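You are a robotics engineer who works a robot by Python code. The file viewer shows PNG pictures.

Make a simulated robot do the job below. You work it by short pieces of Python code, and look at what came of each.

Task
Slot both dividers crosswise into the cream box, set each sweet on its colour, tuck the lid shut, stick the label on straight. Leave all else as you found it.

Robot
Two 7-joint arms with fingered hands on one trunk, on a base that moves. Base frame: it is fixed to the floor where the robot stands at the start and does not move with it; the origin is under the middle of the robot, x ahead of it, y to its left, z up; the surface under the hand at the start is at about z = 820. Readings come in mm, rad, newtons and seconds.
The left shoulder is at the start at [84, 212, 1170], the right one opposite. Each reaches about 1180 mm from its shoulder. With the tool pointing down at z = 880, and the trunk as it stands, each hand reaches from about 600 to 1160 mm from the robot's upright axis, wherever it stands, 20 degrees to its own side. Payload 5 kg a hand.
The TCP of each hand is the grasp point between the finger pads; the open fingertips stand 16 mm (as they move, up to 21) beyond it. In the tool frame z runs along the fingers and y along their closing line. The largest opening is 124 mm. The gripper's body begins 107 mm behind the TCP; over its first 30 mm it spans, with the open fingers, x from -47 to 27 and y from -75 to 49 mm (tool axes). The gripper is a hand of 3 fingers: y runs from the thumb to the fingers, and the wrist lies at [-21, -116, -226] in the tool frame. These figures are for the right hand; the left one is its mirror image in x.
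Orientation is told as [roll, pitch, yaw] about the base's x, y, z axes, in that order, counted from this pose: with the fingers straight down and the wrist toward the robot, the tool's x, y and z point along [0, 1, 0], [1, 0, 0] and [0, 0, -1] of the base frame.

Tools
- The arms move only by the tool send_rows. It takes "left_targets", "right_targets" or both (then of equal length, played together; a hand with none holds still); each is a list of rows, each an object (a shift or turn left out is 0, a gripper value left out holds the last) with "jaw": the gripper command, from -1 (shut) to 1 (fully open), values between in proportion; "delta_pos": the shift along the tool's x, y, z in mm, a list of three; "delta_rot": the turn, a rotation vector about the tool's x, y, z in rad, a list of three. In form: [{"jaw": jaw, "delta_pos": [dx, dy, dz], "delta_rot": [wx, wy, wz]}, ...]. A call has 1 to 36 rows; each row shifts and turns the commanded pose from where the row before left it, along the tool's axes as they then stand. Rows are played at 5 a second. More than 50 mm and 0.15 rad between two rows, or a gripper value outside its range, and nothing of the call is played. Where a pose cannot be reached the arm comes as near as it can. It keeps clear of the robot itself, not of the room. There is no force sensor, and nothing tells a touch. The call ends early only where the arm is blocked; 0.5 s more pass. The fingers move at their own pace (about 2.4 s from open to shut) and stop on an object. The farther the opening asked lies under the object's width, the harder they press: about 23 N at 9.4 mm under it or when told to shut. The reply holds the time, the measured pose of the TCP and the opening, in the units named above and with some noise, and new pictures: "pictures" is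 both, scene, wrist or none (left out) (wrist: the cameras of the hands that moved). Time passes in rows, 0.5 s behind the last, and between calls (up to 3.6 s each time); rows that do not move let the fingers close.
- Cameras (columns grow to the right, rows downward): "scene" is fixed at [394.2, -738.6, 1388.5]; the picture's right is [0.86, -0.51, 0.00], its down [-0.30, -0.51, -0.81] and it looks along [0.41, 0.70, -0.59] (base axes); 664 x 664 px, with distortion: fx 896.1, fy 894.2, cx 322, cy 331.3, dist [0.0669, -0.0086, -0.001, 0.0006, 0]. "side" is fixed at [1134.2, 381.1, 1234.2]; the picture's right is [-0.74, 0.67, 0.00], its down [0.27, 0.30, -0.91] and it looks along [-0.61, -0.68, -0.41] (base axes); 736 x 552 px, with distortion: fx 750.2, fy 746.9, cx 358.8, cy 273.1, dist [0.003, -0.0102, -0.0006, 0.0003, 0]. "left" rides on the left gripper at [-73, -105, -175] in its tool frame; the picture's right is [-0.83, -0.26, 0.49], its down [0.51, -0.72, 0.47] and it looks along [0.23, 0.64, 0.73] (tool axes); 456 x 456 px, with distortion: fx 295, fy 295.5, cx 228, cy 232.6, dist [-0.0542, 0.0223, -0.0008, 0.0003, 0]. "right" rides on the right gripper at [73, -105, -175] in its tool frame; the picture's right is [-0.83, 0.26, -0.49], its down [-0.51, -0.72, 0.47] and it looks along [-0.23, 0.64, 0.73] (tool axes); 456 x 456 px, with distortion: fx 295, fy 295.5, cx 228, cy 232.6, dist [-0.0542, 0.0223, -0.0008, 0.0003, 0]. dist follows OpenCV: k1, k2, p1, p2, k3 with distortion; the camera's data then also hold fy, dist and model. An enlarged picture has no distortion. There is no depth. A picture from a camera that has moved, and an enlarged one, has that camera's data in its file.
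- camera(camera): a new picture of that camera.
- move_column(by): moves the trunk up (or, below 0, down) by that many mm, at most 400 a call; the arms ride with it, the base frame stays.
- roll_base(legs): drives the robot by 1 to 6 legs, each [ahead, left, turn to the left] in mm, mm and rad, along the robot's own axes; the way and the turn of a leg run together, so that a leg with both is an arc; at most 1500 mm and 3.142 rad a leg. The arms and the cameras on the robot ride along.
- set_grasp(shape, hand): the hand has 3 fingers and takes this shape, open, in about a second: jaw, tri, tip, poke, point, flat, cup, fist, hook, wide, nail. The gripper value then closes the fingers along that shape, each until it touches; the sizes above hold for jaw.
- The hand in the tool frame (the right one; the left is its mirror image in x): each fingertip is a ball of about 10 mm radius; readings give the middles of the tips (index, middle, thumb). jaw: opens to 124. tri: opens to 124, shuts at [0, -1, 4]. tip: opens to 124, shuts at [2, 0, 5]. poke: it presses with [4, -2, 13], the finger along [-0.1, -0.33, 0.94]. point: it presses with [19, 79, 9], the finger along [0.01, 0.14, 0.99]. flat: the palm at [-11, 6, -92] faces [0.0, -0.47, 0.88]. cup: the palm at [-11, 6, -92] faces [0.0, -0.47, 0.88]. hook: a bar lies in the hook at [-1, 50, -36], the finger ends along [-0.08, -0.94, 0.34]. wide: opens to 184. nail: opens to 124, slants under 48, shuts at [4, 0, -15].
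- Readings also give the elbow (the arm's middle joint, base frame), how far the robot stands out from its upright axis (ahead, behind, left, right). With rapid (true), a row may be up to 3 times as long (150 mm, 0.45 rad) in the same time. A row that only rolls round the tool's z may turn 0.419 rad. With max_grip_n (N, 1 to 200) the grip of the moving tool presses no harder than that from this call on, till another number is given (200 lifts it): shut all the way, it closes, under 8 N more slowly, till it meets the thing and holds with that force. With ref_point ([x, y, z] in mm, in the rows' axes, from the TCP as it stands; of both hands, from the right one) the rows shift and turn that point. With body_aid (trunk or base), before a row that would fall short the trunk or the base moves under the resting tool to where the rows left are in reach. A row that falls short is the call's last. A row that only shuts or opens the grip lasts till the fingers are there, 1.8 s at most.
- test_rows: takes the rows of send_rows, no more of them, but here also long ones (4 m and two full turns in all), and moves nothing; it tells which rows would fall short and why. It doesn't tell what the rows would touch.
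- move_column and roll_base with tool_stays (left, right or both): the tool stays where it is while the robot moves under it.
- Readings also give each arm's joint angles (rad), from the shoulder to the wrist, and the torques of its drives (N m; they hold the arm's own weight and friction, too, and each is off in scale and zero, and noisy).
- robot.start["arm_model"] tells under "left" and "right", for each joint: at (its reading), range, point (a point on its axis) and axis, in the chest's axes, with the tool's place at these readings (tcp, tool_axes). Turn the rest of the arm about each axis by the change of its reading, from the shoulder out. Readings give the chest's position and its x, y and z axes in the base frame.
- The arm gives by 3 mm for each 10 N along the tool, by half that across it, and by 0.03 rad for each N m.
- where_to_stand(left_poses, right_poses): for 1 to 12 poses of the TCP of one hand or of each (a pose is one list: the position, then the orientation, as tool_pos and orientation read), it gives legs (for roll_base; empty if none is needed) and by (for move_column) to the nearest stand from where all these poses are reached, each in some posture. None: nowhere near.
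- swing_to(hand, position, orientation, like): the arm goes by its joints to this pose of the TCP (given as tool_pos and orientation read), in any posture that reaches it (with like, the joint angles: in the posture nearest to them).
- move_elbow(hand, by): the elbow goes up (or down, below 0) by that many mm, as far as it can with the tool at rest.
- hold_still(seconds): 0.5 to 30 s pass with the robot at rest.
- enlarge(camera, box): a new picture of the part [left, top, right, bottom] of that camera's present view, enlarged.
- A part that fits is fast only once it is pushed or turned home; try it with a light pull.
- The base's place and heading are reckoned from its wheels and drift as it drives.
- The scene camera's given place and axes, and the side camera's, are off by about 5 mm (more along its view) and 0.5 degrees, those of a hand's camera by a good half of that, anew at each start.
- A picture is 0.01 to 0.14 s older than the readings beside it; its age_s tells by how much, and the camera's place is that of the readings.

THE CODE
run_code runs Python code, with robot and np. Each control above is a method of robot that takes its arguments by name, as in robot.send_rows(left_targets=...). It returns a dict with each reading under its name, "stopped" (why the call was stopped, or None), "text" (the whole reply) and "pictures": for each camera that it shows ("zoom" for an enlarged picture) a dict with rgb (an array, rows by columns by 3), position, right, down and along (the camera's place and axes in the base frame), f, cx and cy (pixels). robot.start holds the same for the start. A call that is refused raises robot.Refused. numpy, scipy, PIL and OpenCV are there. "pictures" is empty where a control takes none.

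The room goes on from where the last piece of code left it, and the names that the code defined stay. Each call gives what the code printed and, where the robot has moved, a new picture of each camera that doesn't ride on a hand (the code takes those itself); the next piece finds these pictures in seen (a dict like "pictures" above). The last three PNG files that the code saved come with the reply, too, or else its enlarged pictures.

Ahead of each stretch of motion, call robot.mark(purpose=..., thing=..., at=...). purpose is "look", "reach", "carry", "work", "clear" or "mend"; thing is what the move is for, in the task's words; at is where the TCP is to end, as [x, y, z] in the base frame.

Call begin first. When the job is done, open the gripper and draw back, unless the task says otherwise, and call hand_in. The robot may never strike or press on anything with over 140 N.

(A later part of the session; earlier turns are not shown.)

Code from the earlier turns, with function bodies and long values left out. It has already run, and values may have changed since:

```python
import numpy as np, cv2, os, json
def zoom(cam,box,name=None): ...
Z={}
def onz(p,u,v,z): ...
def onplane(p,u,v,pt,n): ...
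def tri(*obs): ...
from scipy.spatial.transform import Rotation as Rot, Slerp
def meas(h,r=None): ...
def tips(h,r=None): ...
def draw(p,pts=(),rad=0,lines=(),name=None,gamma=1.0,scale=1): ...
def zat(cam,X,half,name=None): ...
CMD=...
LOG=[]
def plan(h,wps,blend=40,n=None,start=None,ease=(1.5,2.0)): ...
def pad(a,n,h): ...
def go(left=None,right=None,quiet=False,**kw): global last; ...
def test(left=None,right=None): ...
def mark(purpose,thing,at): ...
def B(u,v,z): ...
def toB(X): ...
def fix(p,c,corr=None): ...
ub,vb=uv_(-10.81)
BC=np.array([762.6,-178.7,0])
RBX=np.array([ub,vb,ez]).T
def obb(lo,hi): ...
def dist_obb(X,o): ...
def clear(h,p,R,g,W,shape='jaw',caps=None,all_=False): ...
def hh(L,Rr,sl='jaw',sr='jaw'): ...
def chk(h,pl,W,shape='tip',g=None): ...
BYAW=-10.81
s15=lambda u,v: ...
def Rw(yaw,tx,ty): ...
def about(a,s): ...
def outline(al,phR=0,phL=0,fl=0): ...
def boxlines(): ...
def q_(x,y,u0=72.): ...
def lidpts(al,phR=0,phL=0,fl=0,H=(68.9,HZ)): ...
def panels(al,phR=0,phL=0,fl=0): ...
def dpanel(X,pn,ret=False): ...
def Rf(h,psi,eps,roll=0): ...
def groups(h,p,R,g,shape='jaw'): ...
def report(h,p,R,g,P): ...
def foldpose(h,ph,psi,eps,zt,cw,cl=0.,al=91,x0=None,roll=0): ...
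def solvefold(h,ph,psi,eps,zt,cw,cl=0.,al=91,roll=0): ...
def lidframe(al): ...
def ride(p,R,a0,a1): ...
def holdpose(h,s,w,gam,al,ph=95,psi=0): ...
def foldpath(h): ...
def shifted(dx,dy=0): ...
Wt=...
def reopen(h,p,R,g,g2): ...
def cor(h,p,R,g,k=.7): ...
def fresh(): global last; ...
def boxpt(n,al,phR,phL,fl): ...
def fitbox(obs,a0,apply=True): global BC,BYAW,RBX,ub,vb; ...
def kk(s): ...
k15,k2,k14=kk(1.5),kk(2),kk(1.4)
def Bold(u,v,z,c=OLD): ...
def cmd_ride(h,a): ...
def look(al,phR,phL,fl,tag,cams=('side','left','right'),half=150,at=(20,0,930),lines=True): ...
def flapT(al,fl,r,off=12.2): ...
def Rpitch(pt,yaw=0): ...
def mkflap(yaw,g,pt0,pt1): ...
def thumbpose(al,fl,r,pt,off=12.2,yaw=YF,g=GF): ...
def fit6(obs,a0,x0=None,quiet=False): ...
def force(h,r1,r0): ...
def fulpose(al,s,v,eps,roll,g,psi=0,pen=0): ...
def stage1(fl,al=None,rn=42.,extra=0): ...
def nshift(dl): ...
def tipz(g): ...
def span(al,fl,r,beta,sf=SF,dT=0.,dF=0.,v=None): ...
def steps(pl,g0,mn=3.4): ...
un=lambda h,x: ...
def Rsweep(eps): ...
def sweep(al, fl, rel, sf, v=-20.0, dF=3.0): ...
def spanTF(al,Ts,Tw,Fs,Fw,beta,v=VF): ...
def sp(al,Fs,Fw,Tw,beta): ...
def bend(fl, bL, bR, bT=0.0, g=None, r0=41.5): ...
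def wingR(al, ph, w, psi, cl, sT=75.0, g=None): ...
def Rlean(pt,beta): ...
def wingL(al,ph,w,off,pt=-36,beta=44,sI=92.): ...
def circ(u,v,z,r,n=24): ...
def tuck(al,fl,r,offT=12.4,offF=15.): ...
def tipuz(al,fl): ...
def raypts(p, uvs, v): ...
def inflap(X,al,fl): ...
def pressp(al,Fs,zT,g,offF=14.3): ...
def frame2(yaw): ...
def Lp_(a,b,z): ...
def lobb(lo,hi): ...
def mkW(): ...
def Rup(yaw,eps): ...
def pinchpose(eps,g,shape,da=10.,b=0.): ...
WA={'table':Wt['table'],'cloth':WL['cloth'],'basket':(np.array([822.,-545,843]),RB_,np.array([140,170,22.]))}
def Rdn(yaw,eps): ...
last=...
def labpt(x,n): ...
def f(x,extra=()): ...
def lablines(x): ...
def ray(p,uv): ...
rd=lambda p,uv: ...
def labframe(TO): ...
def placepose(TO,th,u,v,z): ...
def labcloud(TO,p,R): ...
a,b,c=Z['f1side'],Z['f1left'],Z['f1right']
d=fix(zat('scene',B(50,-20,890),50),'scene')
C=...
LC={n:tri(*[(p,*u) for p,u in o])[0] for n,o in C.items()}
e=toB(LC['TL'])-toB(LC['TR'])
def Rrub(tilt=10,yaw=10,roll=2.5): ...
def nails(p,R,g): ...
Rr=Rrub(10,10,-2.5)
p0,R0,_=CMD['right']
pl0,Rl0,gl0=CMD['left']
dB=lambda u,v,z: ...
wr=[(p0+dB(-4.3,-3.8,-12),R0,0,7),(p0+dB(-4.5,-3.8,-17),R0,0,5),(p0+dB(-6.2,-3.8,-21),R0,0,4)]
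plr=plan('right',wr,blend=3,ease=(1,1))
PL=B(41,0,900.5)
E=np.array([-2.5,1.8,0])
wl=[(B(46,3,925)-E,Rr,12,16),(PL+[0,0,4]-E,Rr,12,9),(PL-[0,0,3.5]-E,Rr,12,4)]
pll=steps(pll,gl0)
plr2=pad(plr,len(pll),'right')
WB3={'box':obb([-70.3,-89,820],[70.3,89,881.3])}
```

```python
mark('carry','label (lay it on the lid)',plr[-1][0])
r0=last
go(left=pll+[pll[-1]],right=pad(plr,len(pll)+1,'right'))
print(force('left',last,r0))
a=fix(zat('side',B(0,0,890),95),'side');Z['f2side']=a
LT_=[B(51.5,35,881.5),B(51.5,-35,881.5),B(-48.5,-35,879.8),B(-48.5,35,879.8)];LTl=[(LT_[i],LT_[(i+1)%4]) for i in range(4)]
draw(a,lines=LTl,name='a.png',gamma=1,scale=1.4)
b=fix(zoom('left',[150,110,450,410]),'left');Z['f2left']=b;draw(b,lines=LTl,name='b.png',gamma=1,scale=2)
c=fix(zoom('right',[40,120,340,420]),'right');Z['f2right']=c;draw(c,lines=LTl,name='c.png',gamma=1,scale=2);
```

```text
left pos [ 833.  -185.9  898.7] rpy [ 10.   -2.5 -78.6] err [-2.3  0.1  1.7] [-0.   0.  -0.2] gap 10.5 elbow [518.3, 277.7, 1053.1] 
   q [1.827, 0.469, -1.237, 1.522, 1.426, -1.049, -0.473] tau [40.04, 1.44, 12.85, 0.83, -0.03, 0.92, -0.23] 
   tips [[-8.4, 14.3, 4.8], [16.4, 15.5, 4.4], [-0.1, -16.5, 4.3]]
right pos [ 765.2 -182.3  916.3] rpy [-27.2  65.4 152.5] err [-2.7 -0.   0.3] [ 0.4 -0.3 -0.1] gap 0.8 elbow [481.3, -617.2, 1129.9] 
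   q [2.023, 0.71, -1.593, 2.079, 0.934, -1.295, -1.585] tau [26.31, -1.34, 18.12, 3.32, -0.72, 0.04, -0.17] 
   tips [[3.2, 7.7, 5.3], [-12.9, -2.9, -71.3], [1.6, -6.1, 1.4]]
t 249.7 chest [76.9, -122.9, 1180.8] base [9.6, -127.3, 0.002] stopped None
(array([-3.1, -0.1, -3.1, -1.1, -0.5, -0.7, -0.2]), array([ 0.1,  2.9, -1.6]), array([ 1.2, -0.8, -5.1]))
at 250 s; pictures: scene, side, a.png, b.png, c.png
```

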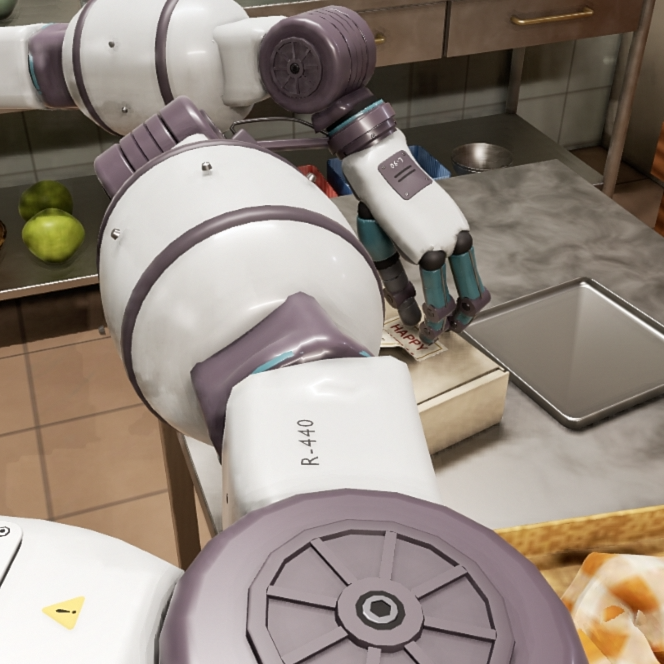

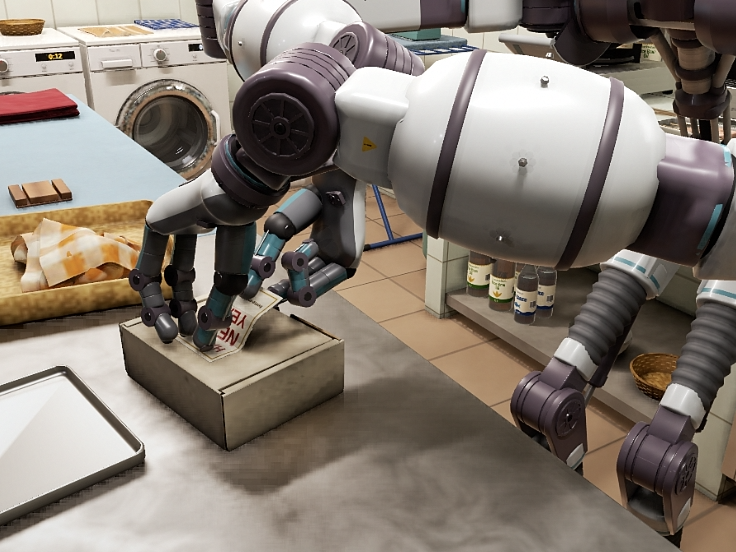

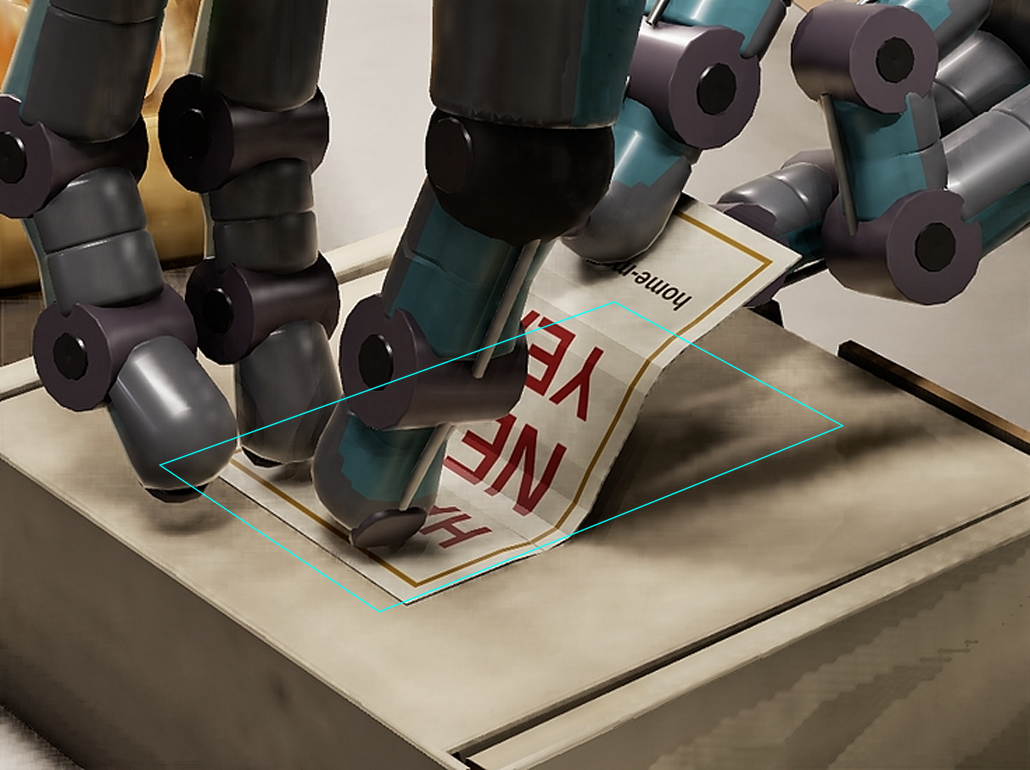

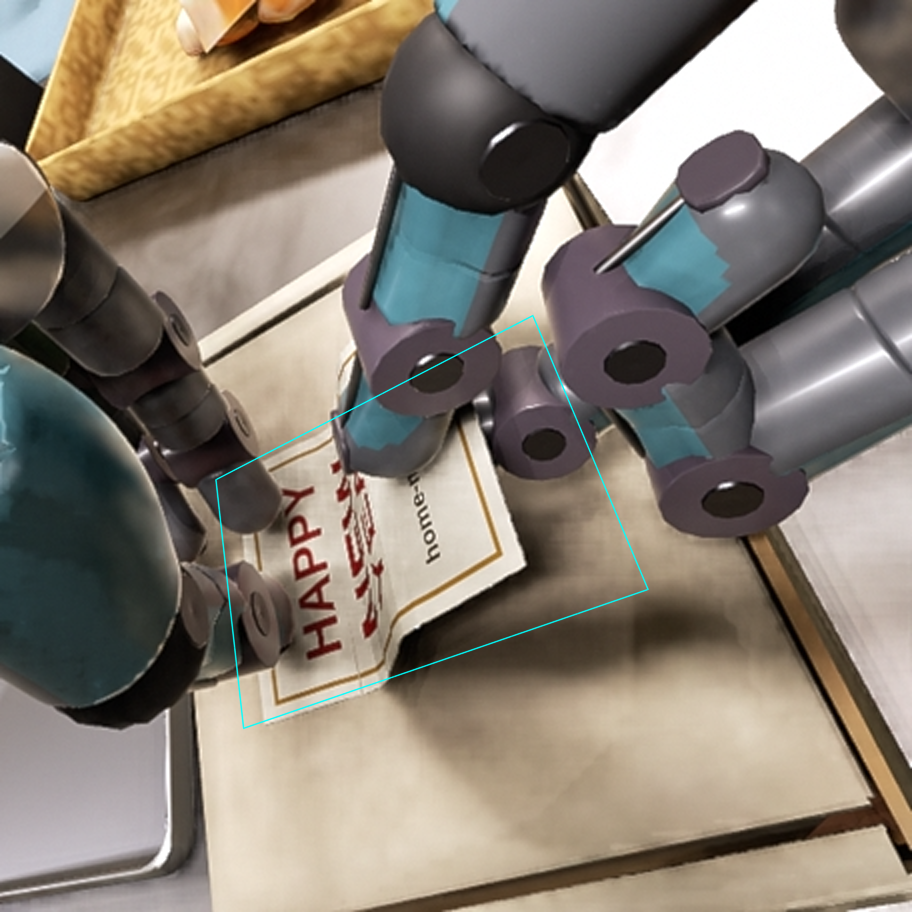

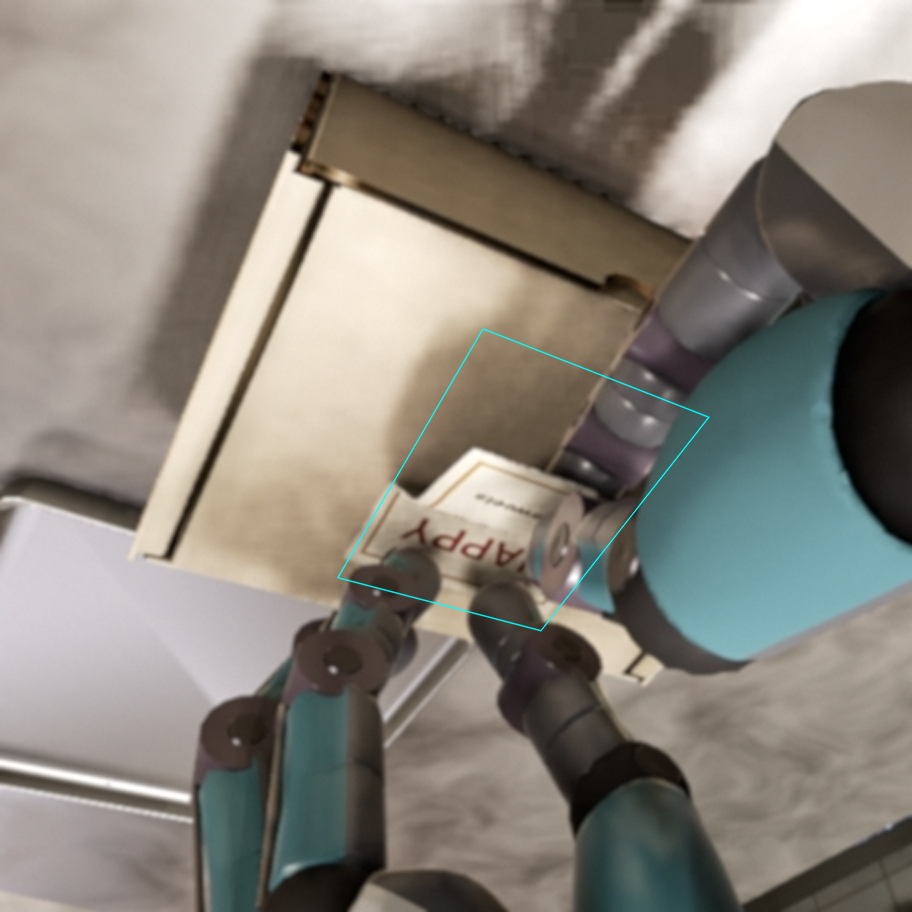

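```python
p0,R0,_=CMD['right']
poses=[(p0+dB(-.5,0,1),R0,8.),(p0+dB(-2,0,2.5),R0,16.),(p0+dB(-9,0,2),R0,16.),(p0+dB(-20,0,0),R0,16.),(p0+dB(-33,0,-2),R0,16.),(p0+dB(-46,0,-2),R0,16.),(p0+dB(-57,0,-2),R0,16.),(p0+dB(-62,0,-2),R0,16.)]
print([clear('right',*un('right',x),WB3,'tip') for x in poses]);chk('right',poses,WA,'tip')
if min(clear('right',*un('right',x),WB3,'tip')[0] for x in poses)>3:
    mark('clear','label',poses[-1][0])
    go(right=poses,max_grip_n=14)
    a=fix(zat('side',B(-10,0,890),95),'side');Z['f3side']=a
    draw(a,name='a.png',gamma=1,scale=1.4)
    b=fix(zoom('left',[150,110,450,410]),'left');Z['f3left']=b;draw(b,lines=LTl,name='b.png',gamma=1,scale=2)
    c=fix(zoom('right',[40,150,340,450]),'right');Z['f3right']=c;draw(c,name='c.png',gamma=1,scale=2);
```

```text
[(5.7, 'box', 'mprox'), (6.2, 'box', 'idip'), (5.7, 'box', 'idip'), (3.7, 'box', 'idip'), (3.6, 'box', 'itip'), (4.8, 'box', 'itip'), (11.0, 'box', 'itip'), (15.0, 'box', 'itip')]
hand [67, 68, 68, 66, 64, 64, 64, 64] (63.7, 'table', 'idip') arm (220, 'cloth', 0) ik err 0.0 margin 0.29 elbow [ 471. -629. 1127.]
left pos [ 833.2 -185.5  898.2] rpy [ 10.   -2.3 -78.6] err [-2.1  0.5  1.2] [ 0.1  0.1 -0.1] gap 12.2 elbow [514.5, 276.6, 1050.8] 
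   q [1.829, 0.469, -1.239, 1.522, 1.424, -1.052, -0.471] tau [40.98, 1.17, 13.23, 1.43, -0.21, 1.44, -0.19] 
   tips [[-8.8, 16.1, 4.8], [16.4, 15.5, 4.4], [0.2, -16.8, 3.7]]
right pos [ 703.6 -183.8  914.5] rpy [-27.3  65.4 152.3] err [-2.4  0.6  0.5] [ 0.4 -0.4 -0.1] gap 18.4 elbow [468.0, -630.8, 1123.7] 
   q [2.002, 0.745, -1.595, 2.234, 0.887, -1.365, -1.485] tau [24.7, -0.41, 15.98, 1.86, -0.74, -0.18, -0.1] 
   tips [[2.5, 17.8, 5.1], [-13.2, -4.0, -57.3], [-0.5, -18.0, 3.3]]
t 251.9 chest [76.4, -122.9, 1180.8] base [9.6, -127.3, 0.002] stopped None
at 252 s; pictures: scene, side, a.png, b.png, c.png
```

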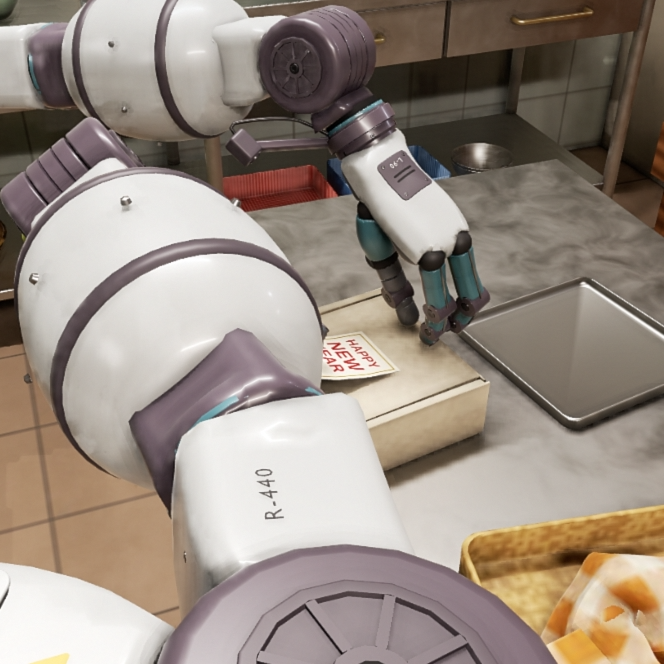

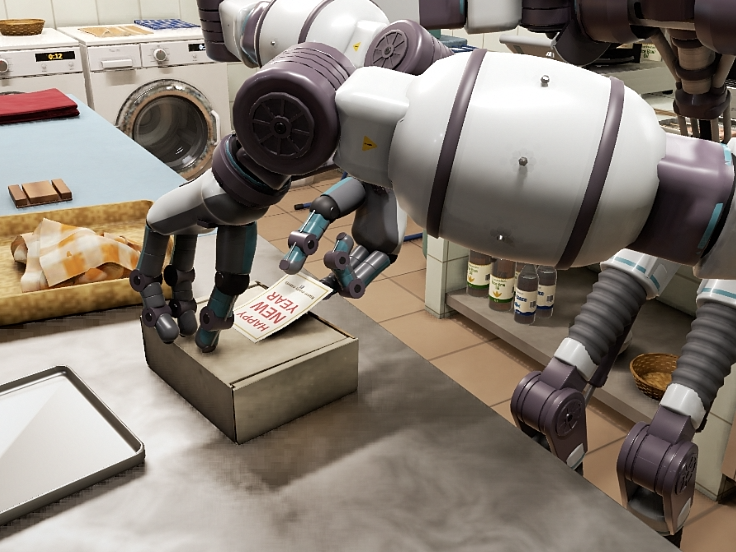

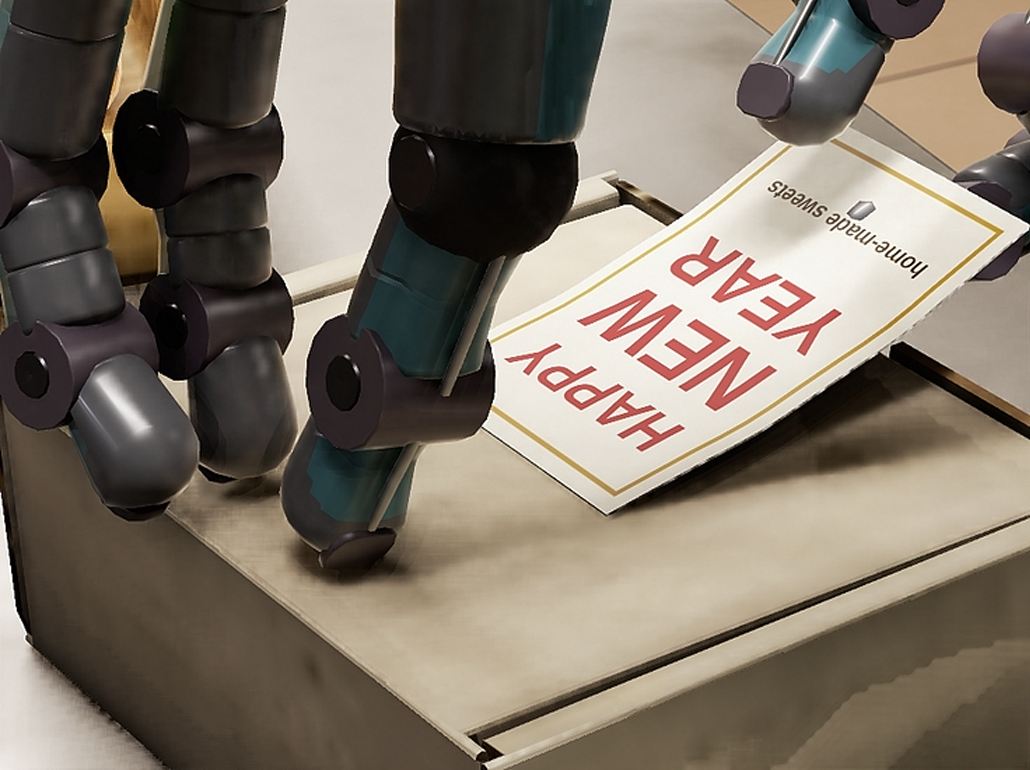

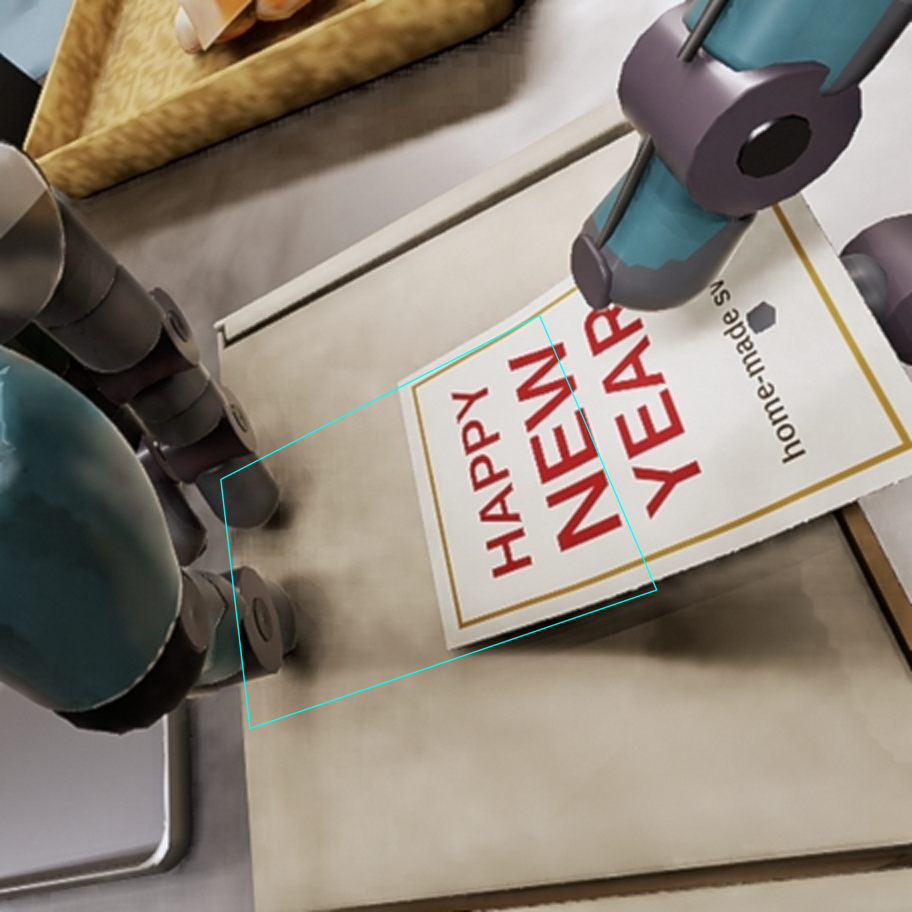

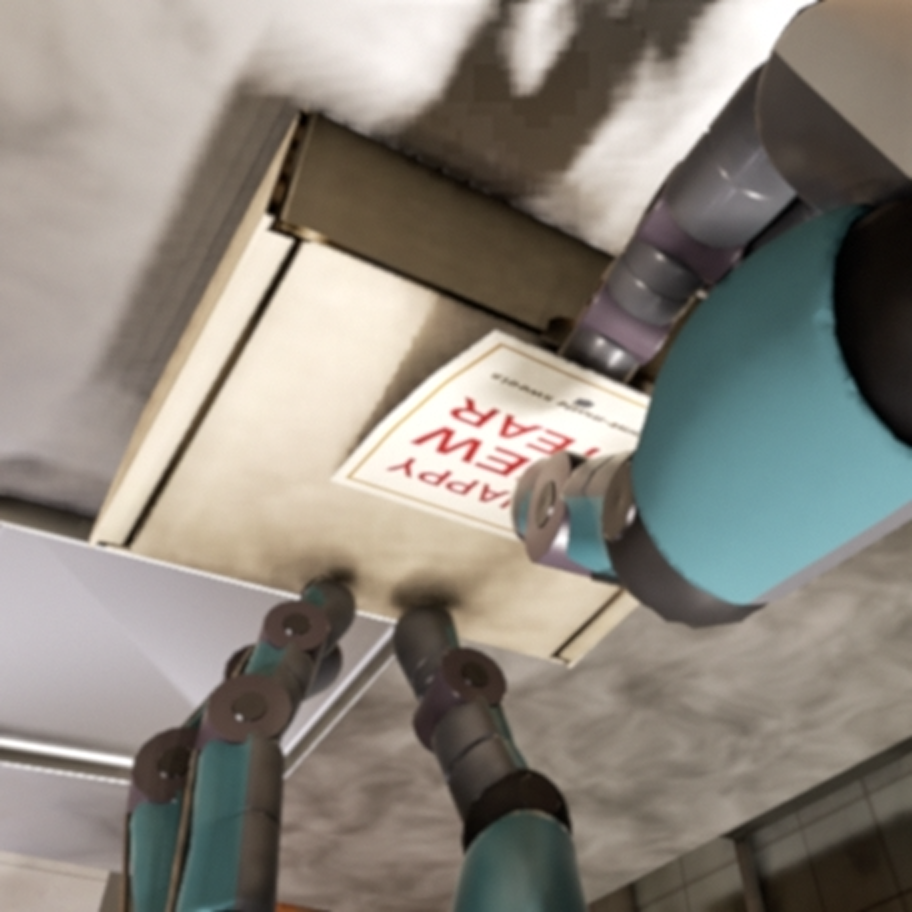

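```python
a,b,c=Z['f3side'],Z['f3left'],Z['f3right']
e=fix(zat('side',B(-20,0,860),135),'side');Z['f3side2']=e;draw(e,name='a.png',gamma=.8,scale=1.4)
d=fix(zat('scene',B(0,-30,880),100),'scene');Z['f3scene']=d;draw(d,name='b.png',gamma=.9,scale=1.4)
g_=fix(zat('side',B(-80,10,908),36),'side');Z['f3fing']=g_;draw(g_,name='c.png',gamma=.8,scale=1.4,pts=tips('right'),rad=10)
C={'TL':[(a,k14(608,514)),(b,k2(449,649))],'TR':[(b,k2(397,384)),(c,k2(332,480))],'BL':[(a,k14(1034,222)),(b,k2(945,465))],'patch':[(a,k14(861,210)),(b,k2(762,317)),(c,k2(583,402))]}
for n,o in C.items():
    t=tri(*[(p,*u) for p,u in o]);print(n,toB(t[0]),t[1])
print([toB(t).round(1) for t in tips('right')],[toB(t).round(1) for t in tips('left')])
```

```text
TL [ -5.1  33.8 881.3] [0.8, 0.8]
TR [ -9.3 -36.  879.6] [0.8, 0.8]
BL [-97.3  43.6 911.8] [1.5, 1.5]
patch [-88.7   4.6 902.8] [0.9, 1.4, 0.9]
[array([-90. ,   6.1, 896. ]), array([-138.9,   17. ,  941.8]), array([-78.5,   1.6, 929.7])] [array([ 36.3, -18.7, 892.6]), array([ 60.6, -13.9, 897.3]), array([ 39.4,  15.2, 893.9])]
at 252 s; pictures: a.png, b.png, c.png
```

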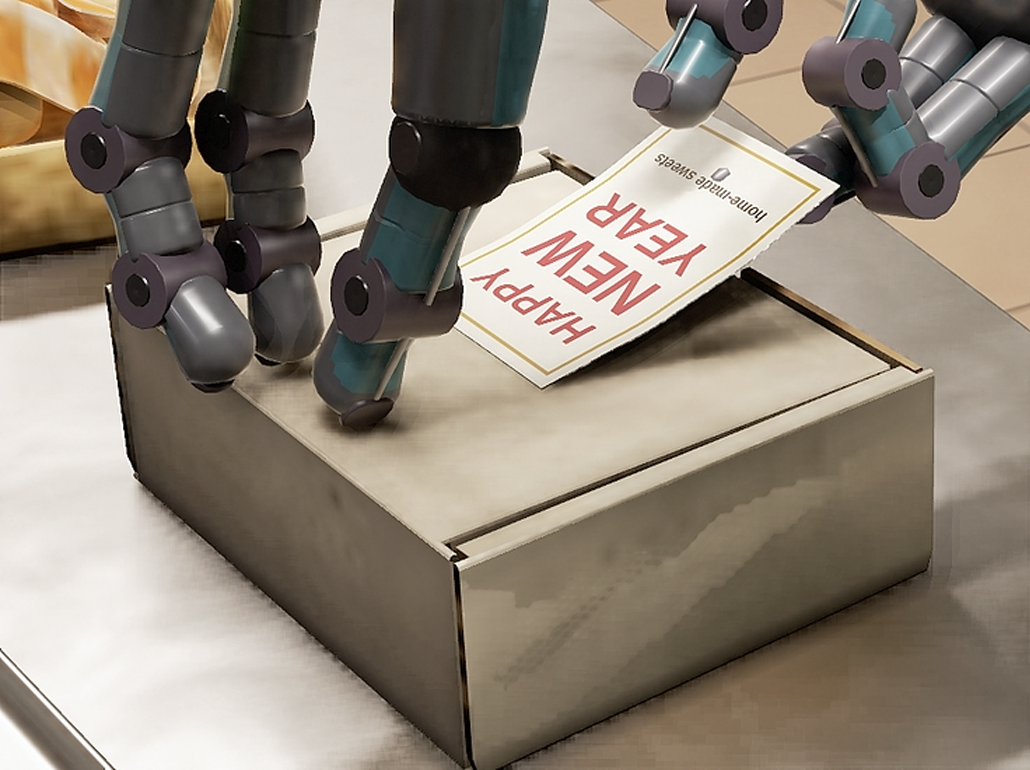

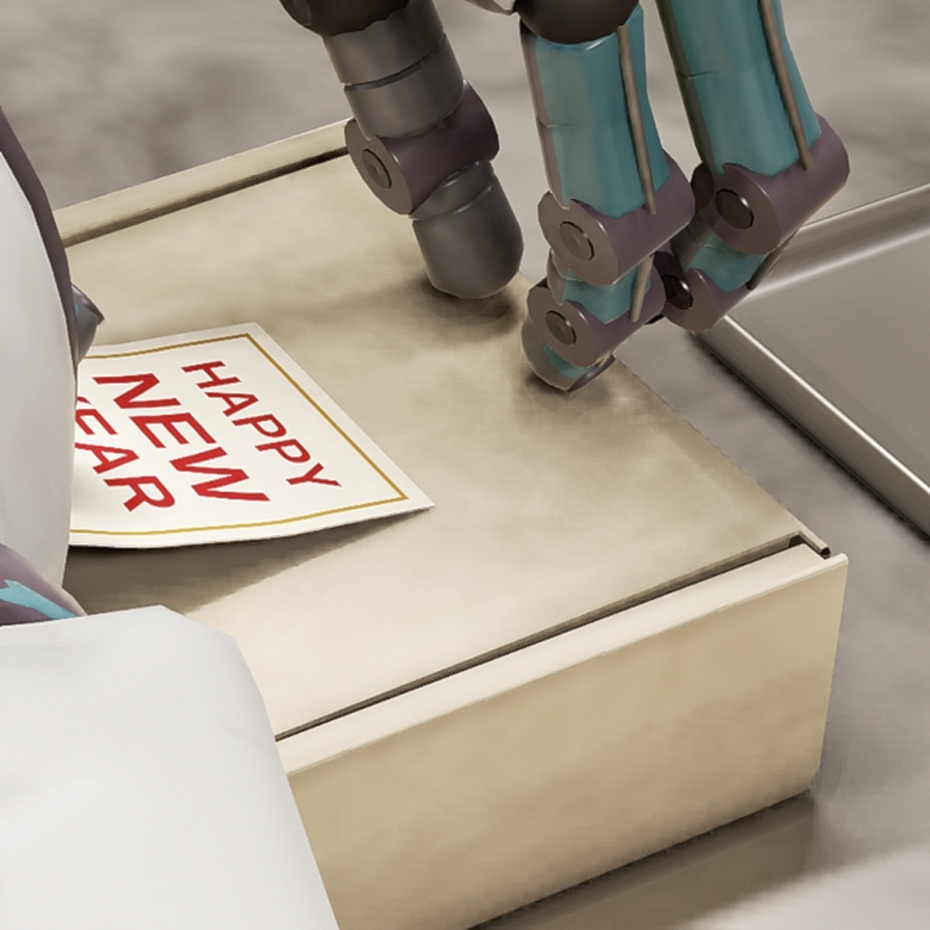

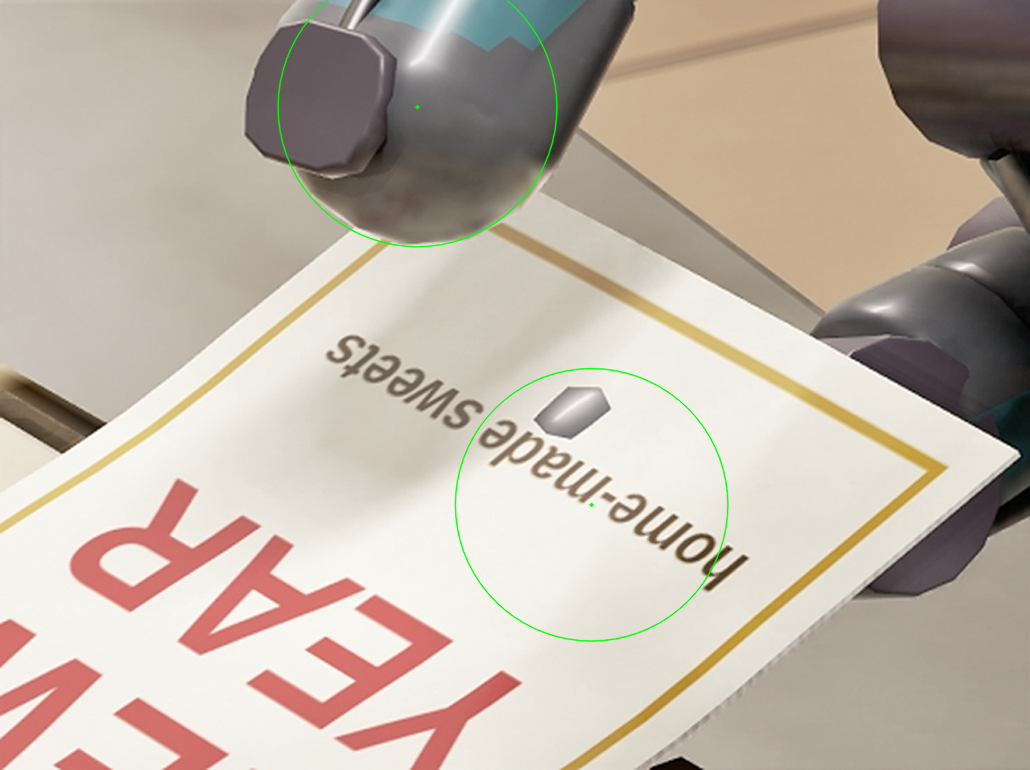

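```python
e,d=Z['f3side2'],Z['f3scene']
print('old',BC,BYAW)
obs=[('BL',e,k14(458,566)),('FL',e,k14(934,372)),('FLb',e,k14(929,568)),('BR',e,k14(107,287)),('BRb',e,k14(134,477)),('FR',e,k14(547,149)),
     ('BR',d,k14(847,557)),('BRb',d,k14(815,790)),('BR',c,k2(90,541)),('FR',c,k2(268,214)),('BL',c,k2(570,668)),('BR',b,k2(214,327))]
fitbox(obs,[-1,90,90,90])
C['TL'].append((d,k14(255,323)));C['TR'].append((d,k14(434,507)));C['BL']=[(Z['f3fing'],k14(1020,455)),(b,k2(945,465))]
LC={n:tri(*[(p,*u) for p,u in o])[0] for n,o in C.items()};print({n:toB(x).round(1).tolist() for n,x in LC.items()})
print([toB(t).round(1) for t in tips('right')],[toB(t).round(1) for t in tips('left')])
p=fix(zat('side',B(-35,36,893),52),'side');Z['f3edge']=p;draw(p,name='a.png',gamma=1.3,scale=1.4)
p=fix(zoom('left',[270,130,456,330]),'left');Z['f3left2']=p;draw(p,name='b.png',gamma=1.3,scale=2)
p=fix(zoom('right',[135,225,275,365]),'right');Z['f3right2']=p;draw(p,name='c.png',gamma=1.3,scale=2);
```

```text
old [ 791.9 -185.6    0. ] 1.9797937804862198
box [ 772.8 -184.9] yaw -1.74 al,phR,phL,fl [-1. 90. 90. 90.] res mm [('BL', [-0.1, -0.3]), ('FL', [-0.4, -0.2]), ('FLb', [0.6, 0.9]), ('BR', [-0.2, -0.2]), ('BRb', [-0.9, 0.6]), ('FR', [-0.1, -0.2]), ('BR', [-0.1, 0.3]), ('BRb', [-0.0, 0.1]), ('BR', [0.6, 1.7]), ('FR', [0.1, 0.6]), ('BL', [0.1, -1.0]), ('BR', [1.7, -1.6])]
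{'TL': [11.5, 32.9, 880.8], 'TR': [11.2, -36.4, 880.0], 'BL': [-80.8, 36.5, 910.6], 'patch': [-69.7, -1.3, 902.8]}
[array([-71.1,   0.1, 896. ]), array([-120.6,    7.8,  941.8]), array([-59.4,  -3.6, 929.7])] [array([ 56.5, -16.5, 892.6]), array([ 80.4, -10.1, 897.3]), array([ 57.4,  17.6, 893.9])]
at 252 s; pictures: a.png, b.png, c.png
```

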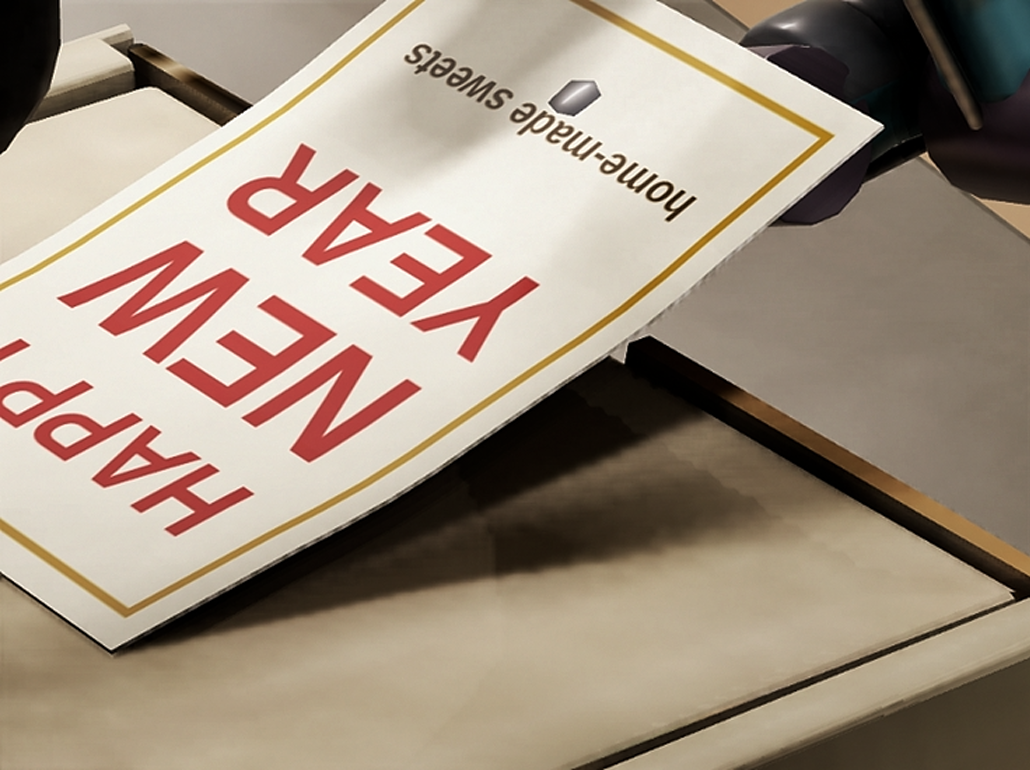

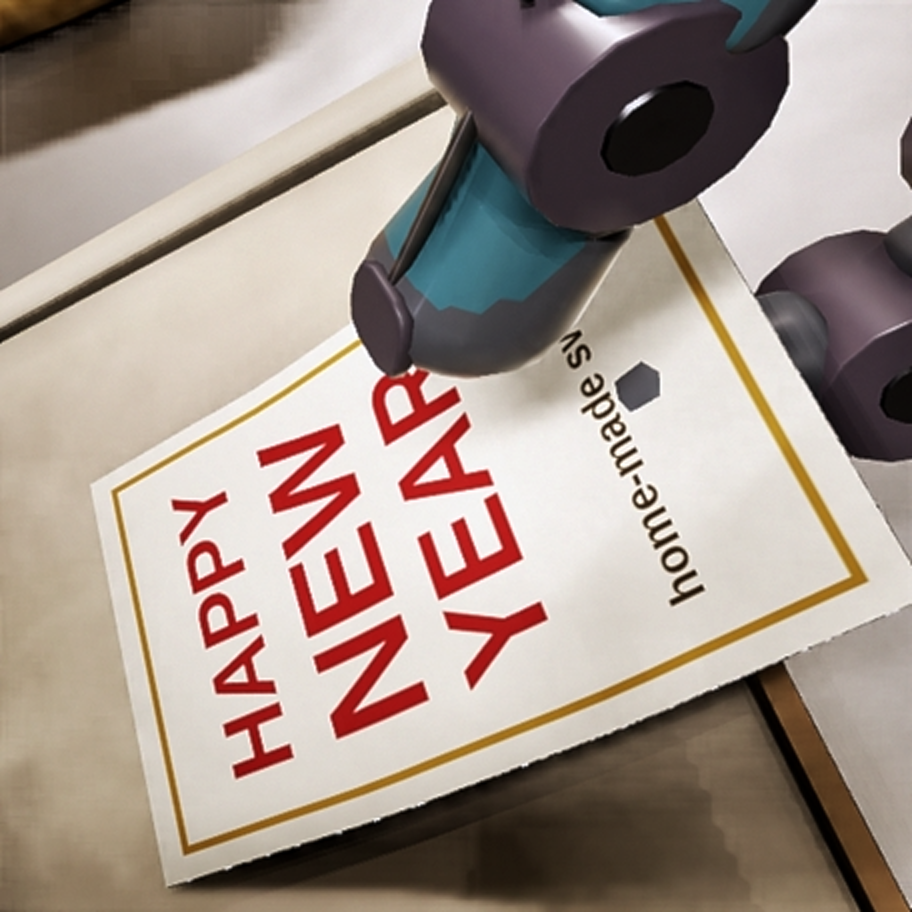

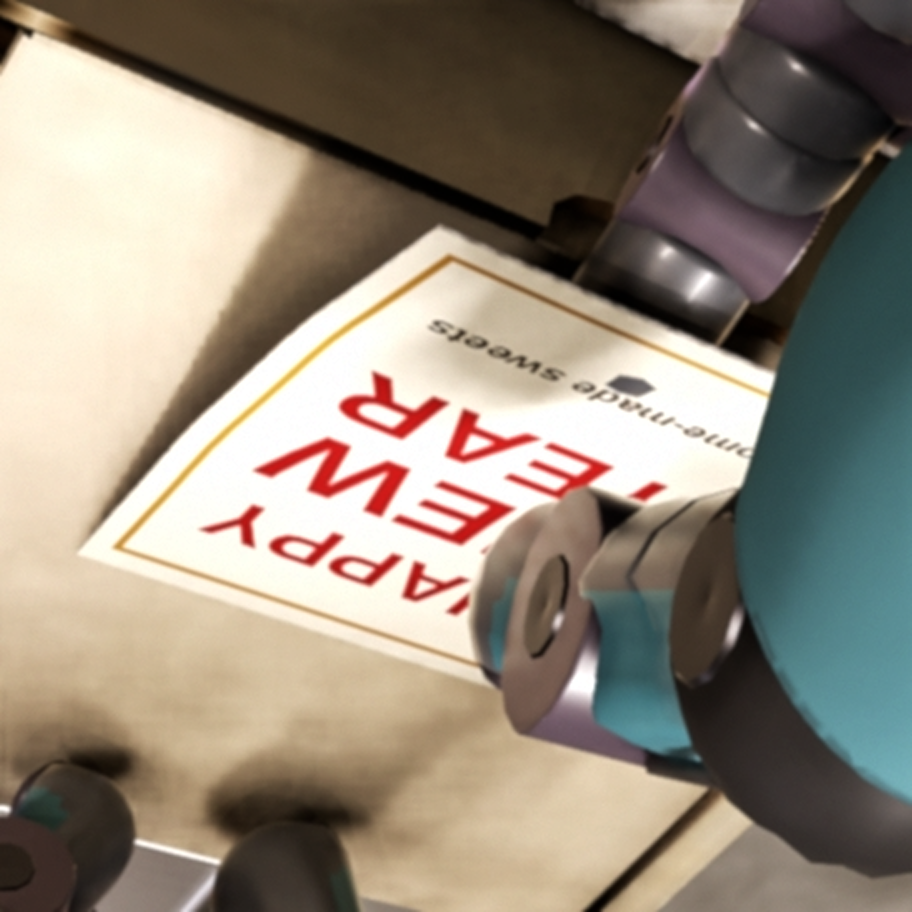

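```python
p=Z['f3edge']
def edge(p,uvs,v0,v1):
    Q=np.array([toB(onplane(p,*k14(*u),B(0,v,0),vb)) for u,v in zip(uvs,np.linspace(v0,v1,4))]);dq=np.diff(Q,axis=0)
    print(Q.round(1).tolist(),'len',np.linalg.norm(dq,axis=1).round(1),'slope',np.degrees(np.arctan2(dq[:,2],-dq[:,0])).round(1))
edge(p,[(113,653),(388,505),(650,322),(883,123)],33,35.5)
edge(p,[(113,653),(388,505),(650,322),(883,123)],33,33)
print('in air');edge(Z['f1side'],[(363,564),(505,422),(632,288),(791,187)],42.5,39)
print('pinned');edge(Z['f2side'],[(405,603),(570,536),(665,365),(802,253)],39.5,35)
for r in LOG[-4:]: print(r['t'],r['right_finger_gap'],r['left_finger_gap'],r['left_joint torques']);
print(LOG[-1]['text'][:1500])
```

```text
[[11.0, 33.0, 880.1], [-21.2, 33.8, 885.7], [-53.4, 34.7, 896.0], [-83.1, 35.5, 909.7]] len [32.7 33.8 32.7] slope [ 9.9 17.8 24.7]
[[11.0, 33.0, 880.1], [-21.8, 33.0, 885.2], [-54.6, 33.0, 895.0], [-85.0, 33.0, 908.2]] len [33.1 34.3 33.2] slope [ 8.8 16.6 23.5]
in air
[[73.2, 42.5, 898.6], [44.3, 41.3, 914.7], [17.5, 40.2, 930.8], [-16.4, 39.0, 939.3]] len [33.1 31.3 35. ] slope [29.1 31.  14.1]
pinned
[[64.0, 39.5, 882.1], [30.7, 38.0, 882.1], [8.7, 36.5, 907.5], [-21.9, 35.0, 919.2]] len [33.4 33.6 32.7] slope [ 0.  49.1 20.8]
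243.5 1.0 27.0 [43.01, 0.37, 15.82, 1.23, 0.38, 1.64, -0.05]
247.2 1.0 27.0 [43.12, 1.5, 15.95, 1.91, 0.42, 1.62, -0.01]
249.7 0.8 10.5 [40.04, 1.44, 12.85, 0.83, -0.03, 0.92, -0.23]
251.9 18.4 12.2 [40.98, 1.17, 13.23, 1.43, -0.21, 1.44, -0.19]
t: 251.9
left_tool_pos: [833.2, -185.5, 898.2]
left_orientation: [0.174, -0.041, -1.371]
left_finger_gap: 12.2
left_shape: jaw
left_fingertips: [[-8.8, 16.1, 4.8], [16.4, 15.5, 4.4], [0.2, -16.8, 3.7]]
left_joint angles: [1.829, 0.469, -1.239, 1.522, 1.424, -1.052, -0.471]
left_joint torques: [40.98, 1.17, 13.23, 1.43, -0.21, 1.44, -0.19]
left_elbow: [514.5, 276.6, 1050.8]
right_tool_pos: [703.6, -183.8, 914.5]
right_orientation: [-0.477, 1.142, 2.658]
right_finger_gap: 18.4
right_shape: tip
right_fingertips: [[2.5, 17.8, 5.1], [-13.2, -4.0, -57.3], [-0.5, -18.0, 3.3]]
right_joint angles: [2.002, 0.745, -1.595, 2.234, 0.887, -1.365, -1.485]
right_joint torques: [24.7, -0.41, 15.98, 1.86, -0.74, -0.18, -0.1]
right_elbow: [468.0, -630.8, 1123.7]
right joints allow a turn about the tool's z of: [2.793, -2.094]
trunk travel left (down, up): [-364.0, 199.0]
robot x, y, heading: [9.6, -127.3, 0.002]
stands out: [859.0, 282.0, 489.0, 586.0]
chest position: [76.4, -122.9, 1180.8]
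chest axes: [[0.8502, 0.0029, -0.5264], [-0.0034, 1.0, -0.0001], [0.5264, 0.0019, 0.8502]]
at 252 s; pictures: none, as the robot has not moved
```

```python
WB3={'box':obb([-70.3,-89,820],[70.3,89,881.3]),'table':Wt['table']}
def Rpad(gam): return Rot.from_rotvec(-np.radians(gam)*ub).as_matrix()@Rf('left',0,90)
GP=100.
def padpose(u,v,h,gam=15,g=GP):
    R=Rpad(gam);ti=np.array([-8.8,9.7+g/2,4.8]);return B(u,v,881.3+10.3+h)-R@ti,R,g
l=padpose(25.5,0,0);X,nm,th,fi=groups('left',*l);print([(n,toB(X[nm==n][0,:3]).round(1).tolist()) for n in('ttip','itip','mtip')],clear('left',*padpose(25.5,0,-8),WB3,all_=True))
dth=dist_obb(X[th],WB3['box']).min();print('thumb to box',dth)
p0,R0,_=CMD['right'];pl0,Rl0,gl0=CMD['left']
print(toB(meas('right')[0]))
pin=[(p0,R0,0.)]*4
wr=[(p0+dB(1,0,15),R0,0,6),(p0+dB(46,1.5,18),R0,0,14)]
plr=pin+plan('right',wr,blend=8,ease=(1,1.5))
E=np.array([-2.3,1.5,0])
hv=padpose(30,14,38)
wl=[(pl0+[0,0,22],Rl0,24,14),(hv[0]-E,hv[1],GP,30)]
pll=steps(plan('left',wl,blend=10,n=len(plr)),gl0)
print(len(plr),len(pll))
for l,r in zip(pll,plr): print(toB(l[0]).round(),round(l[2]),toB(r[0]).round(),clear('left',*l,WB3),clear('right',*un('right',r),WB3,'tip'),hh((l[0]+E,)+l[1:],un('right',r),'jaw','tip'))
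chk('left',pll,WA,'jaw');test(left=pll,right=plr)
```

```text
[('ttip', [34.3, 116.1, 862.4]), ('itip', [25.8, 0.7, 891.5]), ('mtip', [49.8, 0.8, 891.7])] [(-8.1, 'box', 'itip'), (23.4, 'table', 'ttip')]
thumb to box 16.08719568798601
[-69.2  -1.  914.5]
11 11
[ 63.   1. 901.] 12 [-67.  -2. 914.] (4.2, 'box', 'itip') (11.1, 'box', 'itip') (87.2, 'tprox', 'ttip')
[ 62.   1. 913.] 21 [-67.  -2. 914.] (15.9, 'box', 'itip') (11.1, 'box', 'itip') (92.9, 'tprox', 'ttip')
[ 61.   7. 919.] 31 [-67.  -2. 914.] (21.9, 'box', 'ttip') (11.1, 'box', 'itip') (95.5, 'tip', 'ttip')
[ 58.  16. 919.] 40 [-67.  -2. 914.] (21.1, 'box', 'ttip') (11.1, 'box', 'itip') (92.3, 'idip', 'ttip')
[ 55.  25. 919.] 50 [-67.  -2. 917.] (19.6, 'box', 'ttip') (8.3, 'box', 'itip') (84.9, 'ipip', 'ttip')
[ 52.  35. 919.] 60 [-66.  -2. 923.] (17.9, 'box', 'ttip') (16.7, 'box', 'itip') (82.4, 'ipip', 'ttip')
[ 50.  44. 919.] 70 [-63.  -1. 928.] (15.9, 'box', 'ttip') (24.3, 'box', 'itip') (78.4, 'ipip', 'ttip')
[ 47.  53. 919.] 80 [-51.  -1. 930.] (16.6, 'box', 'ttip') (24.0, 'box', 'idip') (63.3, 'idip', 'ttip')
[ 44.  62. 919.] 90 [-37.  -1. 931.] (23.1, 'box', 'ttip') (23.6, 'box', 'mpip') (46.8, 'idip', 'ttip')
[ 42.  69. 919.] 100 [-25.  -0. 932.] (31.3, 'box', 'ttip') (20.5, 'box', 'mpip') (33.1, 'idip', 'ttip')
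[ 41.  71. 919.] 100 [-21.  -0. 932.] (33.0, 'box', 'ttip') (20.3, 'box', 'mpip') (28.9, 'idip', 'ttip')
hand [66, 77, 83, 82, 81, 79, 77, 75, 72, 70, 69] (65.5, 'table', 'itip') arm (170, 'table', 10) ik err 0.0 margin 0.79 elbow [ 491.  311. 1022.]
11 rows: every row is in reach
left fingertips at the last pose, as now bent (base frame): [[806.0, -130.0, 917.0], [830.0, -130.0, 917.0], [815.0, -98.0, 909.0]]
right fingertips at the last pose, as now bent (base frame): [[747.0, -183.0, 914.0], [699.0, -174.0, 960.0], [759.0, -188.0, 948.0]]
at 252 s; pictures: scene, side
```

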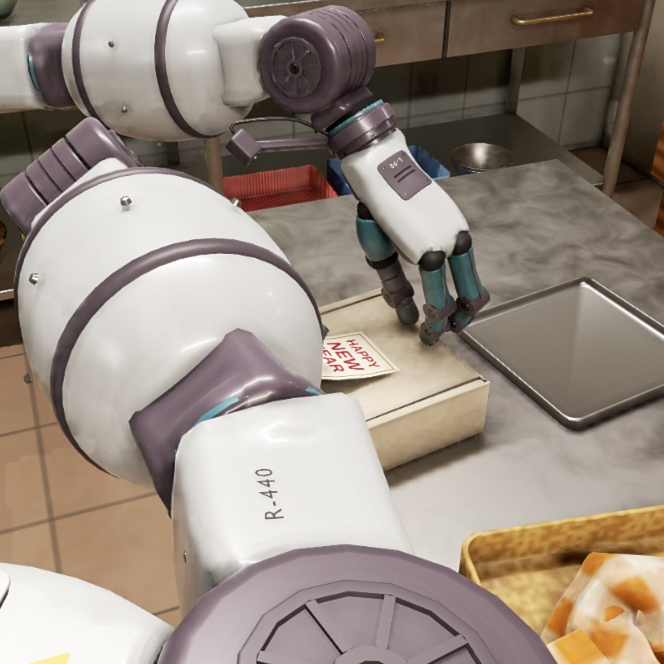

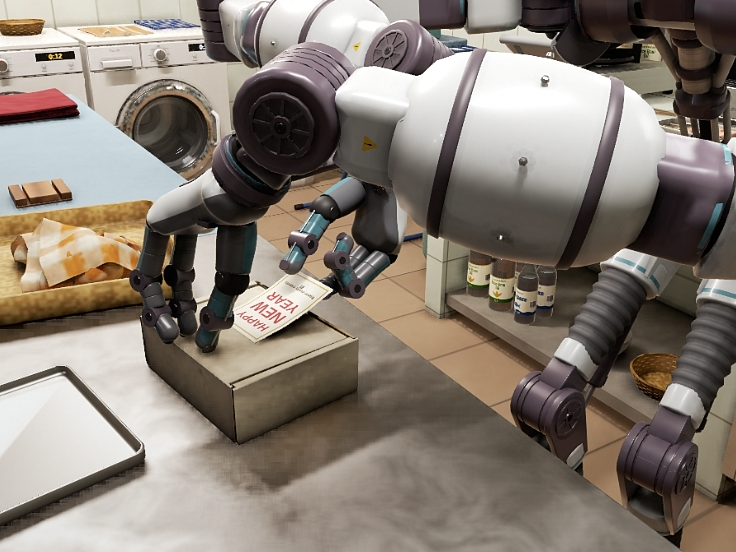

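```python
p0,R0,g0=CMD['right']
poses=[(p0+dB(u,0,z),R0,g0) for u,z in((1,4),(3.5,11),(7,19),(11,27),(14,33))]
mark('mend','label (lift it to lay it again)',poses[-1][0])
go(right=poses)
a=fix(zat('side',B(0,0,895),95),'side');Z['f4side']=a;draw(a,name='a.png',gamma=1,scale=1.4)
b=fix(zoom('left',[170,110,456,396]),'left');Z['f4left']=b;draw(b,name='b.png',gamma=1,scale=2)
c=fix(zoom('right',[80,170,320,410]),'right');Z['f4right']=c;draw(c,name='c.png',gamma=1,scale=2);
```

```text
left pos [ 833.7 -183.5  899.1] rpy [ 10.   -2.6 -78.6] err [-1.6  2.5  2.1] [-0.1  0.  -0.1] gap 12.2 elbow [517.5, 278.0, 1056.9] 
   q [1.836, 0.473, -1.251, 1.52, 1.435, -1.04, -0.473] tau [40.26, 1.41, 13.34, 1.41, 0.28, 1.1, -0.1] 
   tips [[-9.5, 15.2, 4.8], [16.4, 15.5, 4.4], [1.3, -17.0, 4.2]]
right pos [ 717.5 -185.5  946.4] rpy [-27.2  65.4 152.3] err [-2.5 -0.7 -0.6] [ 0.4 -0.3 -0.2] gap 17.9 elbow [470.3, -630.0, 1146.8] 
   q [2.059, 0.742, -1.573, 2.208, 0.963, -1.368, -1.517] tau [24.24, -0.41, 16.0, 1.29, -0.85, -0.07, 0.0] 
   tips [[2.5, 17.8, 5.1], [-13.2, -4.0, -57.3], [-0.5, -18.0, 3.3]]
t 253.4 chest [76.6, -123.1, 1180.8] base [9.6, -127.3, 0.002] stopped None
at 254 s; pictures: scene, side, a.png, b.png, c.png
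```

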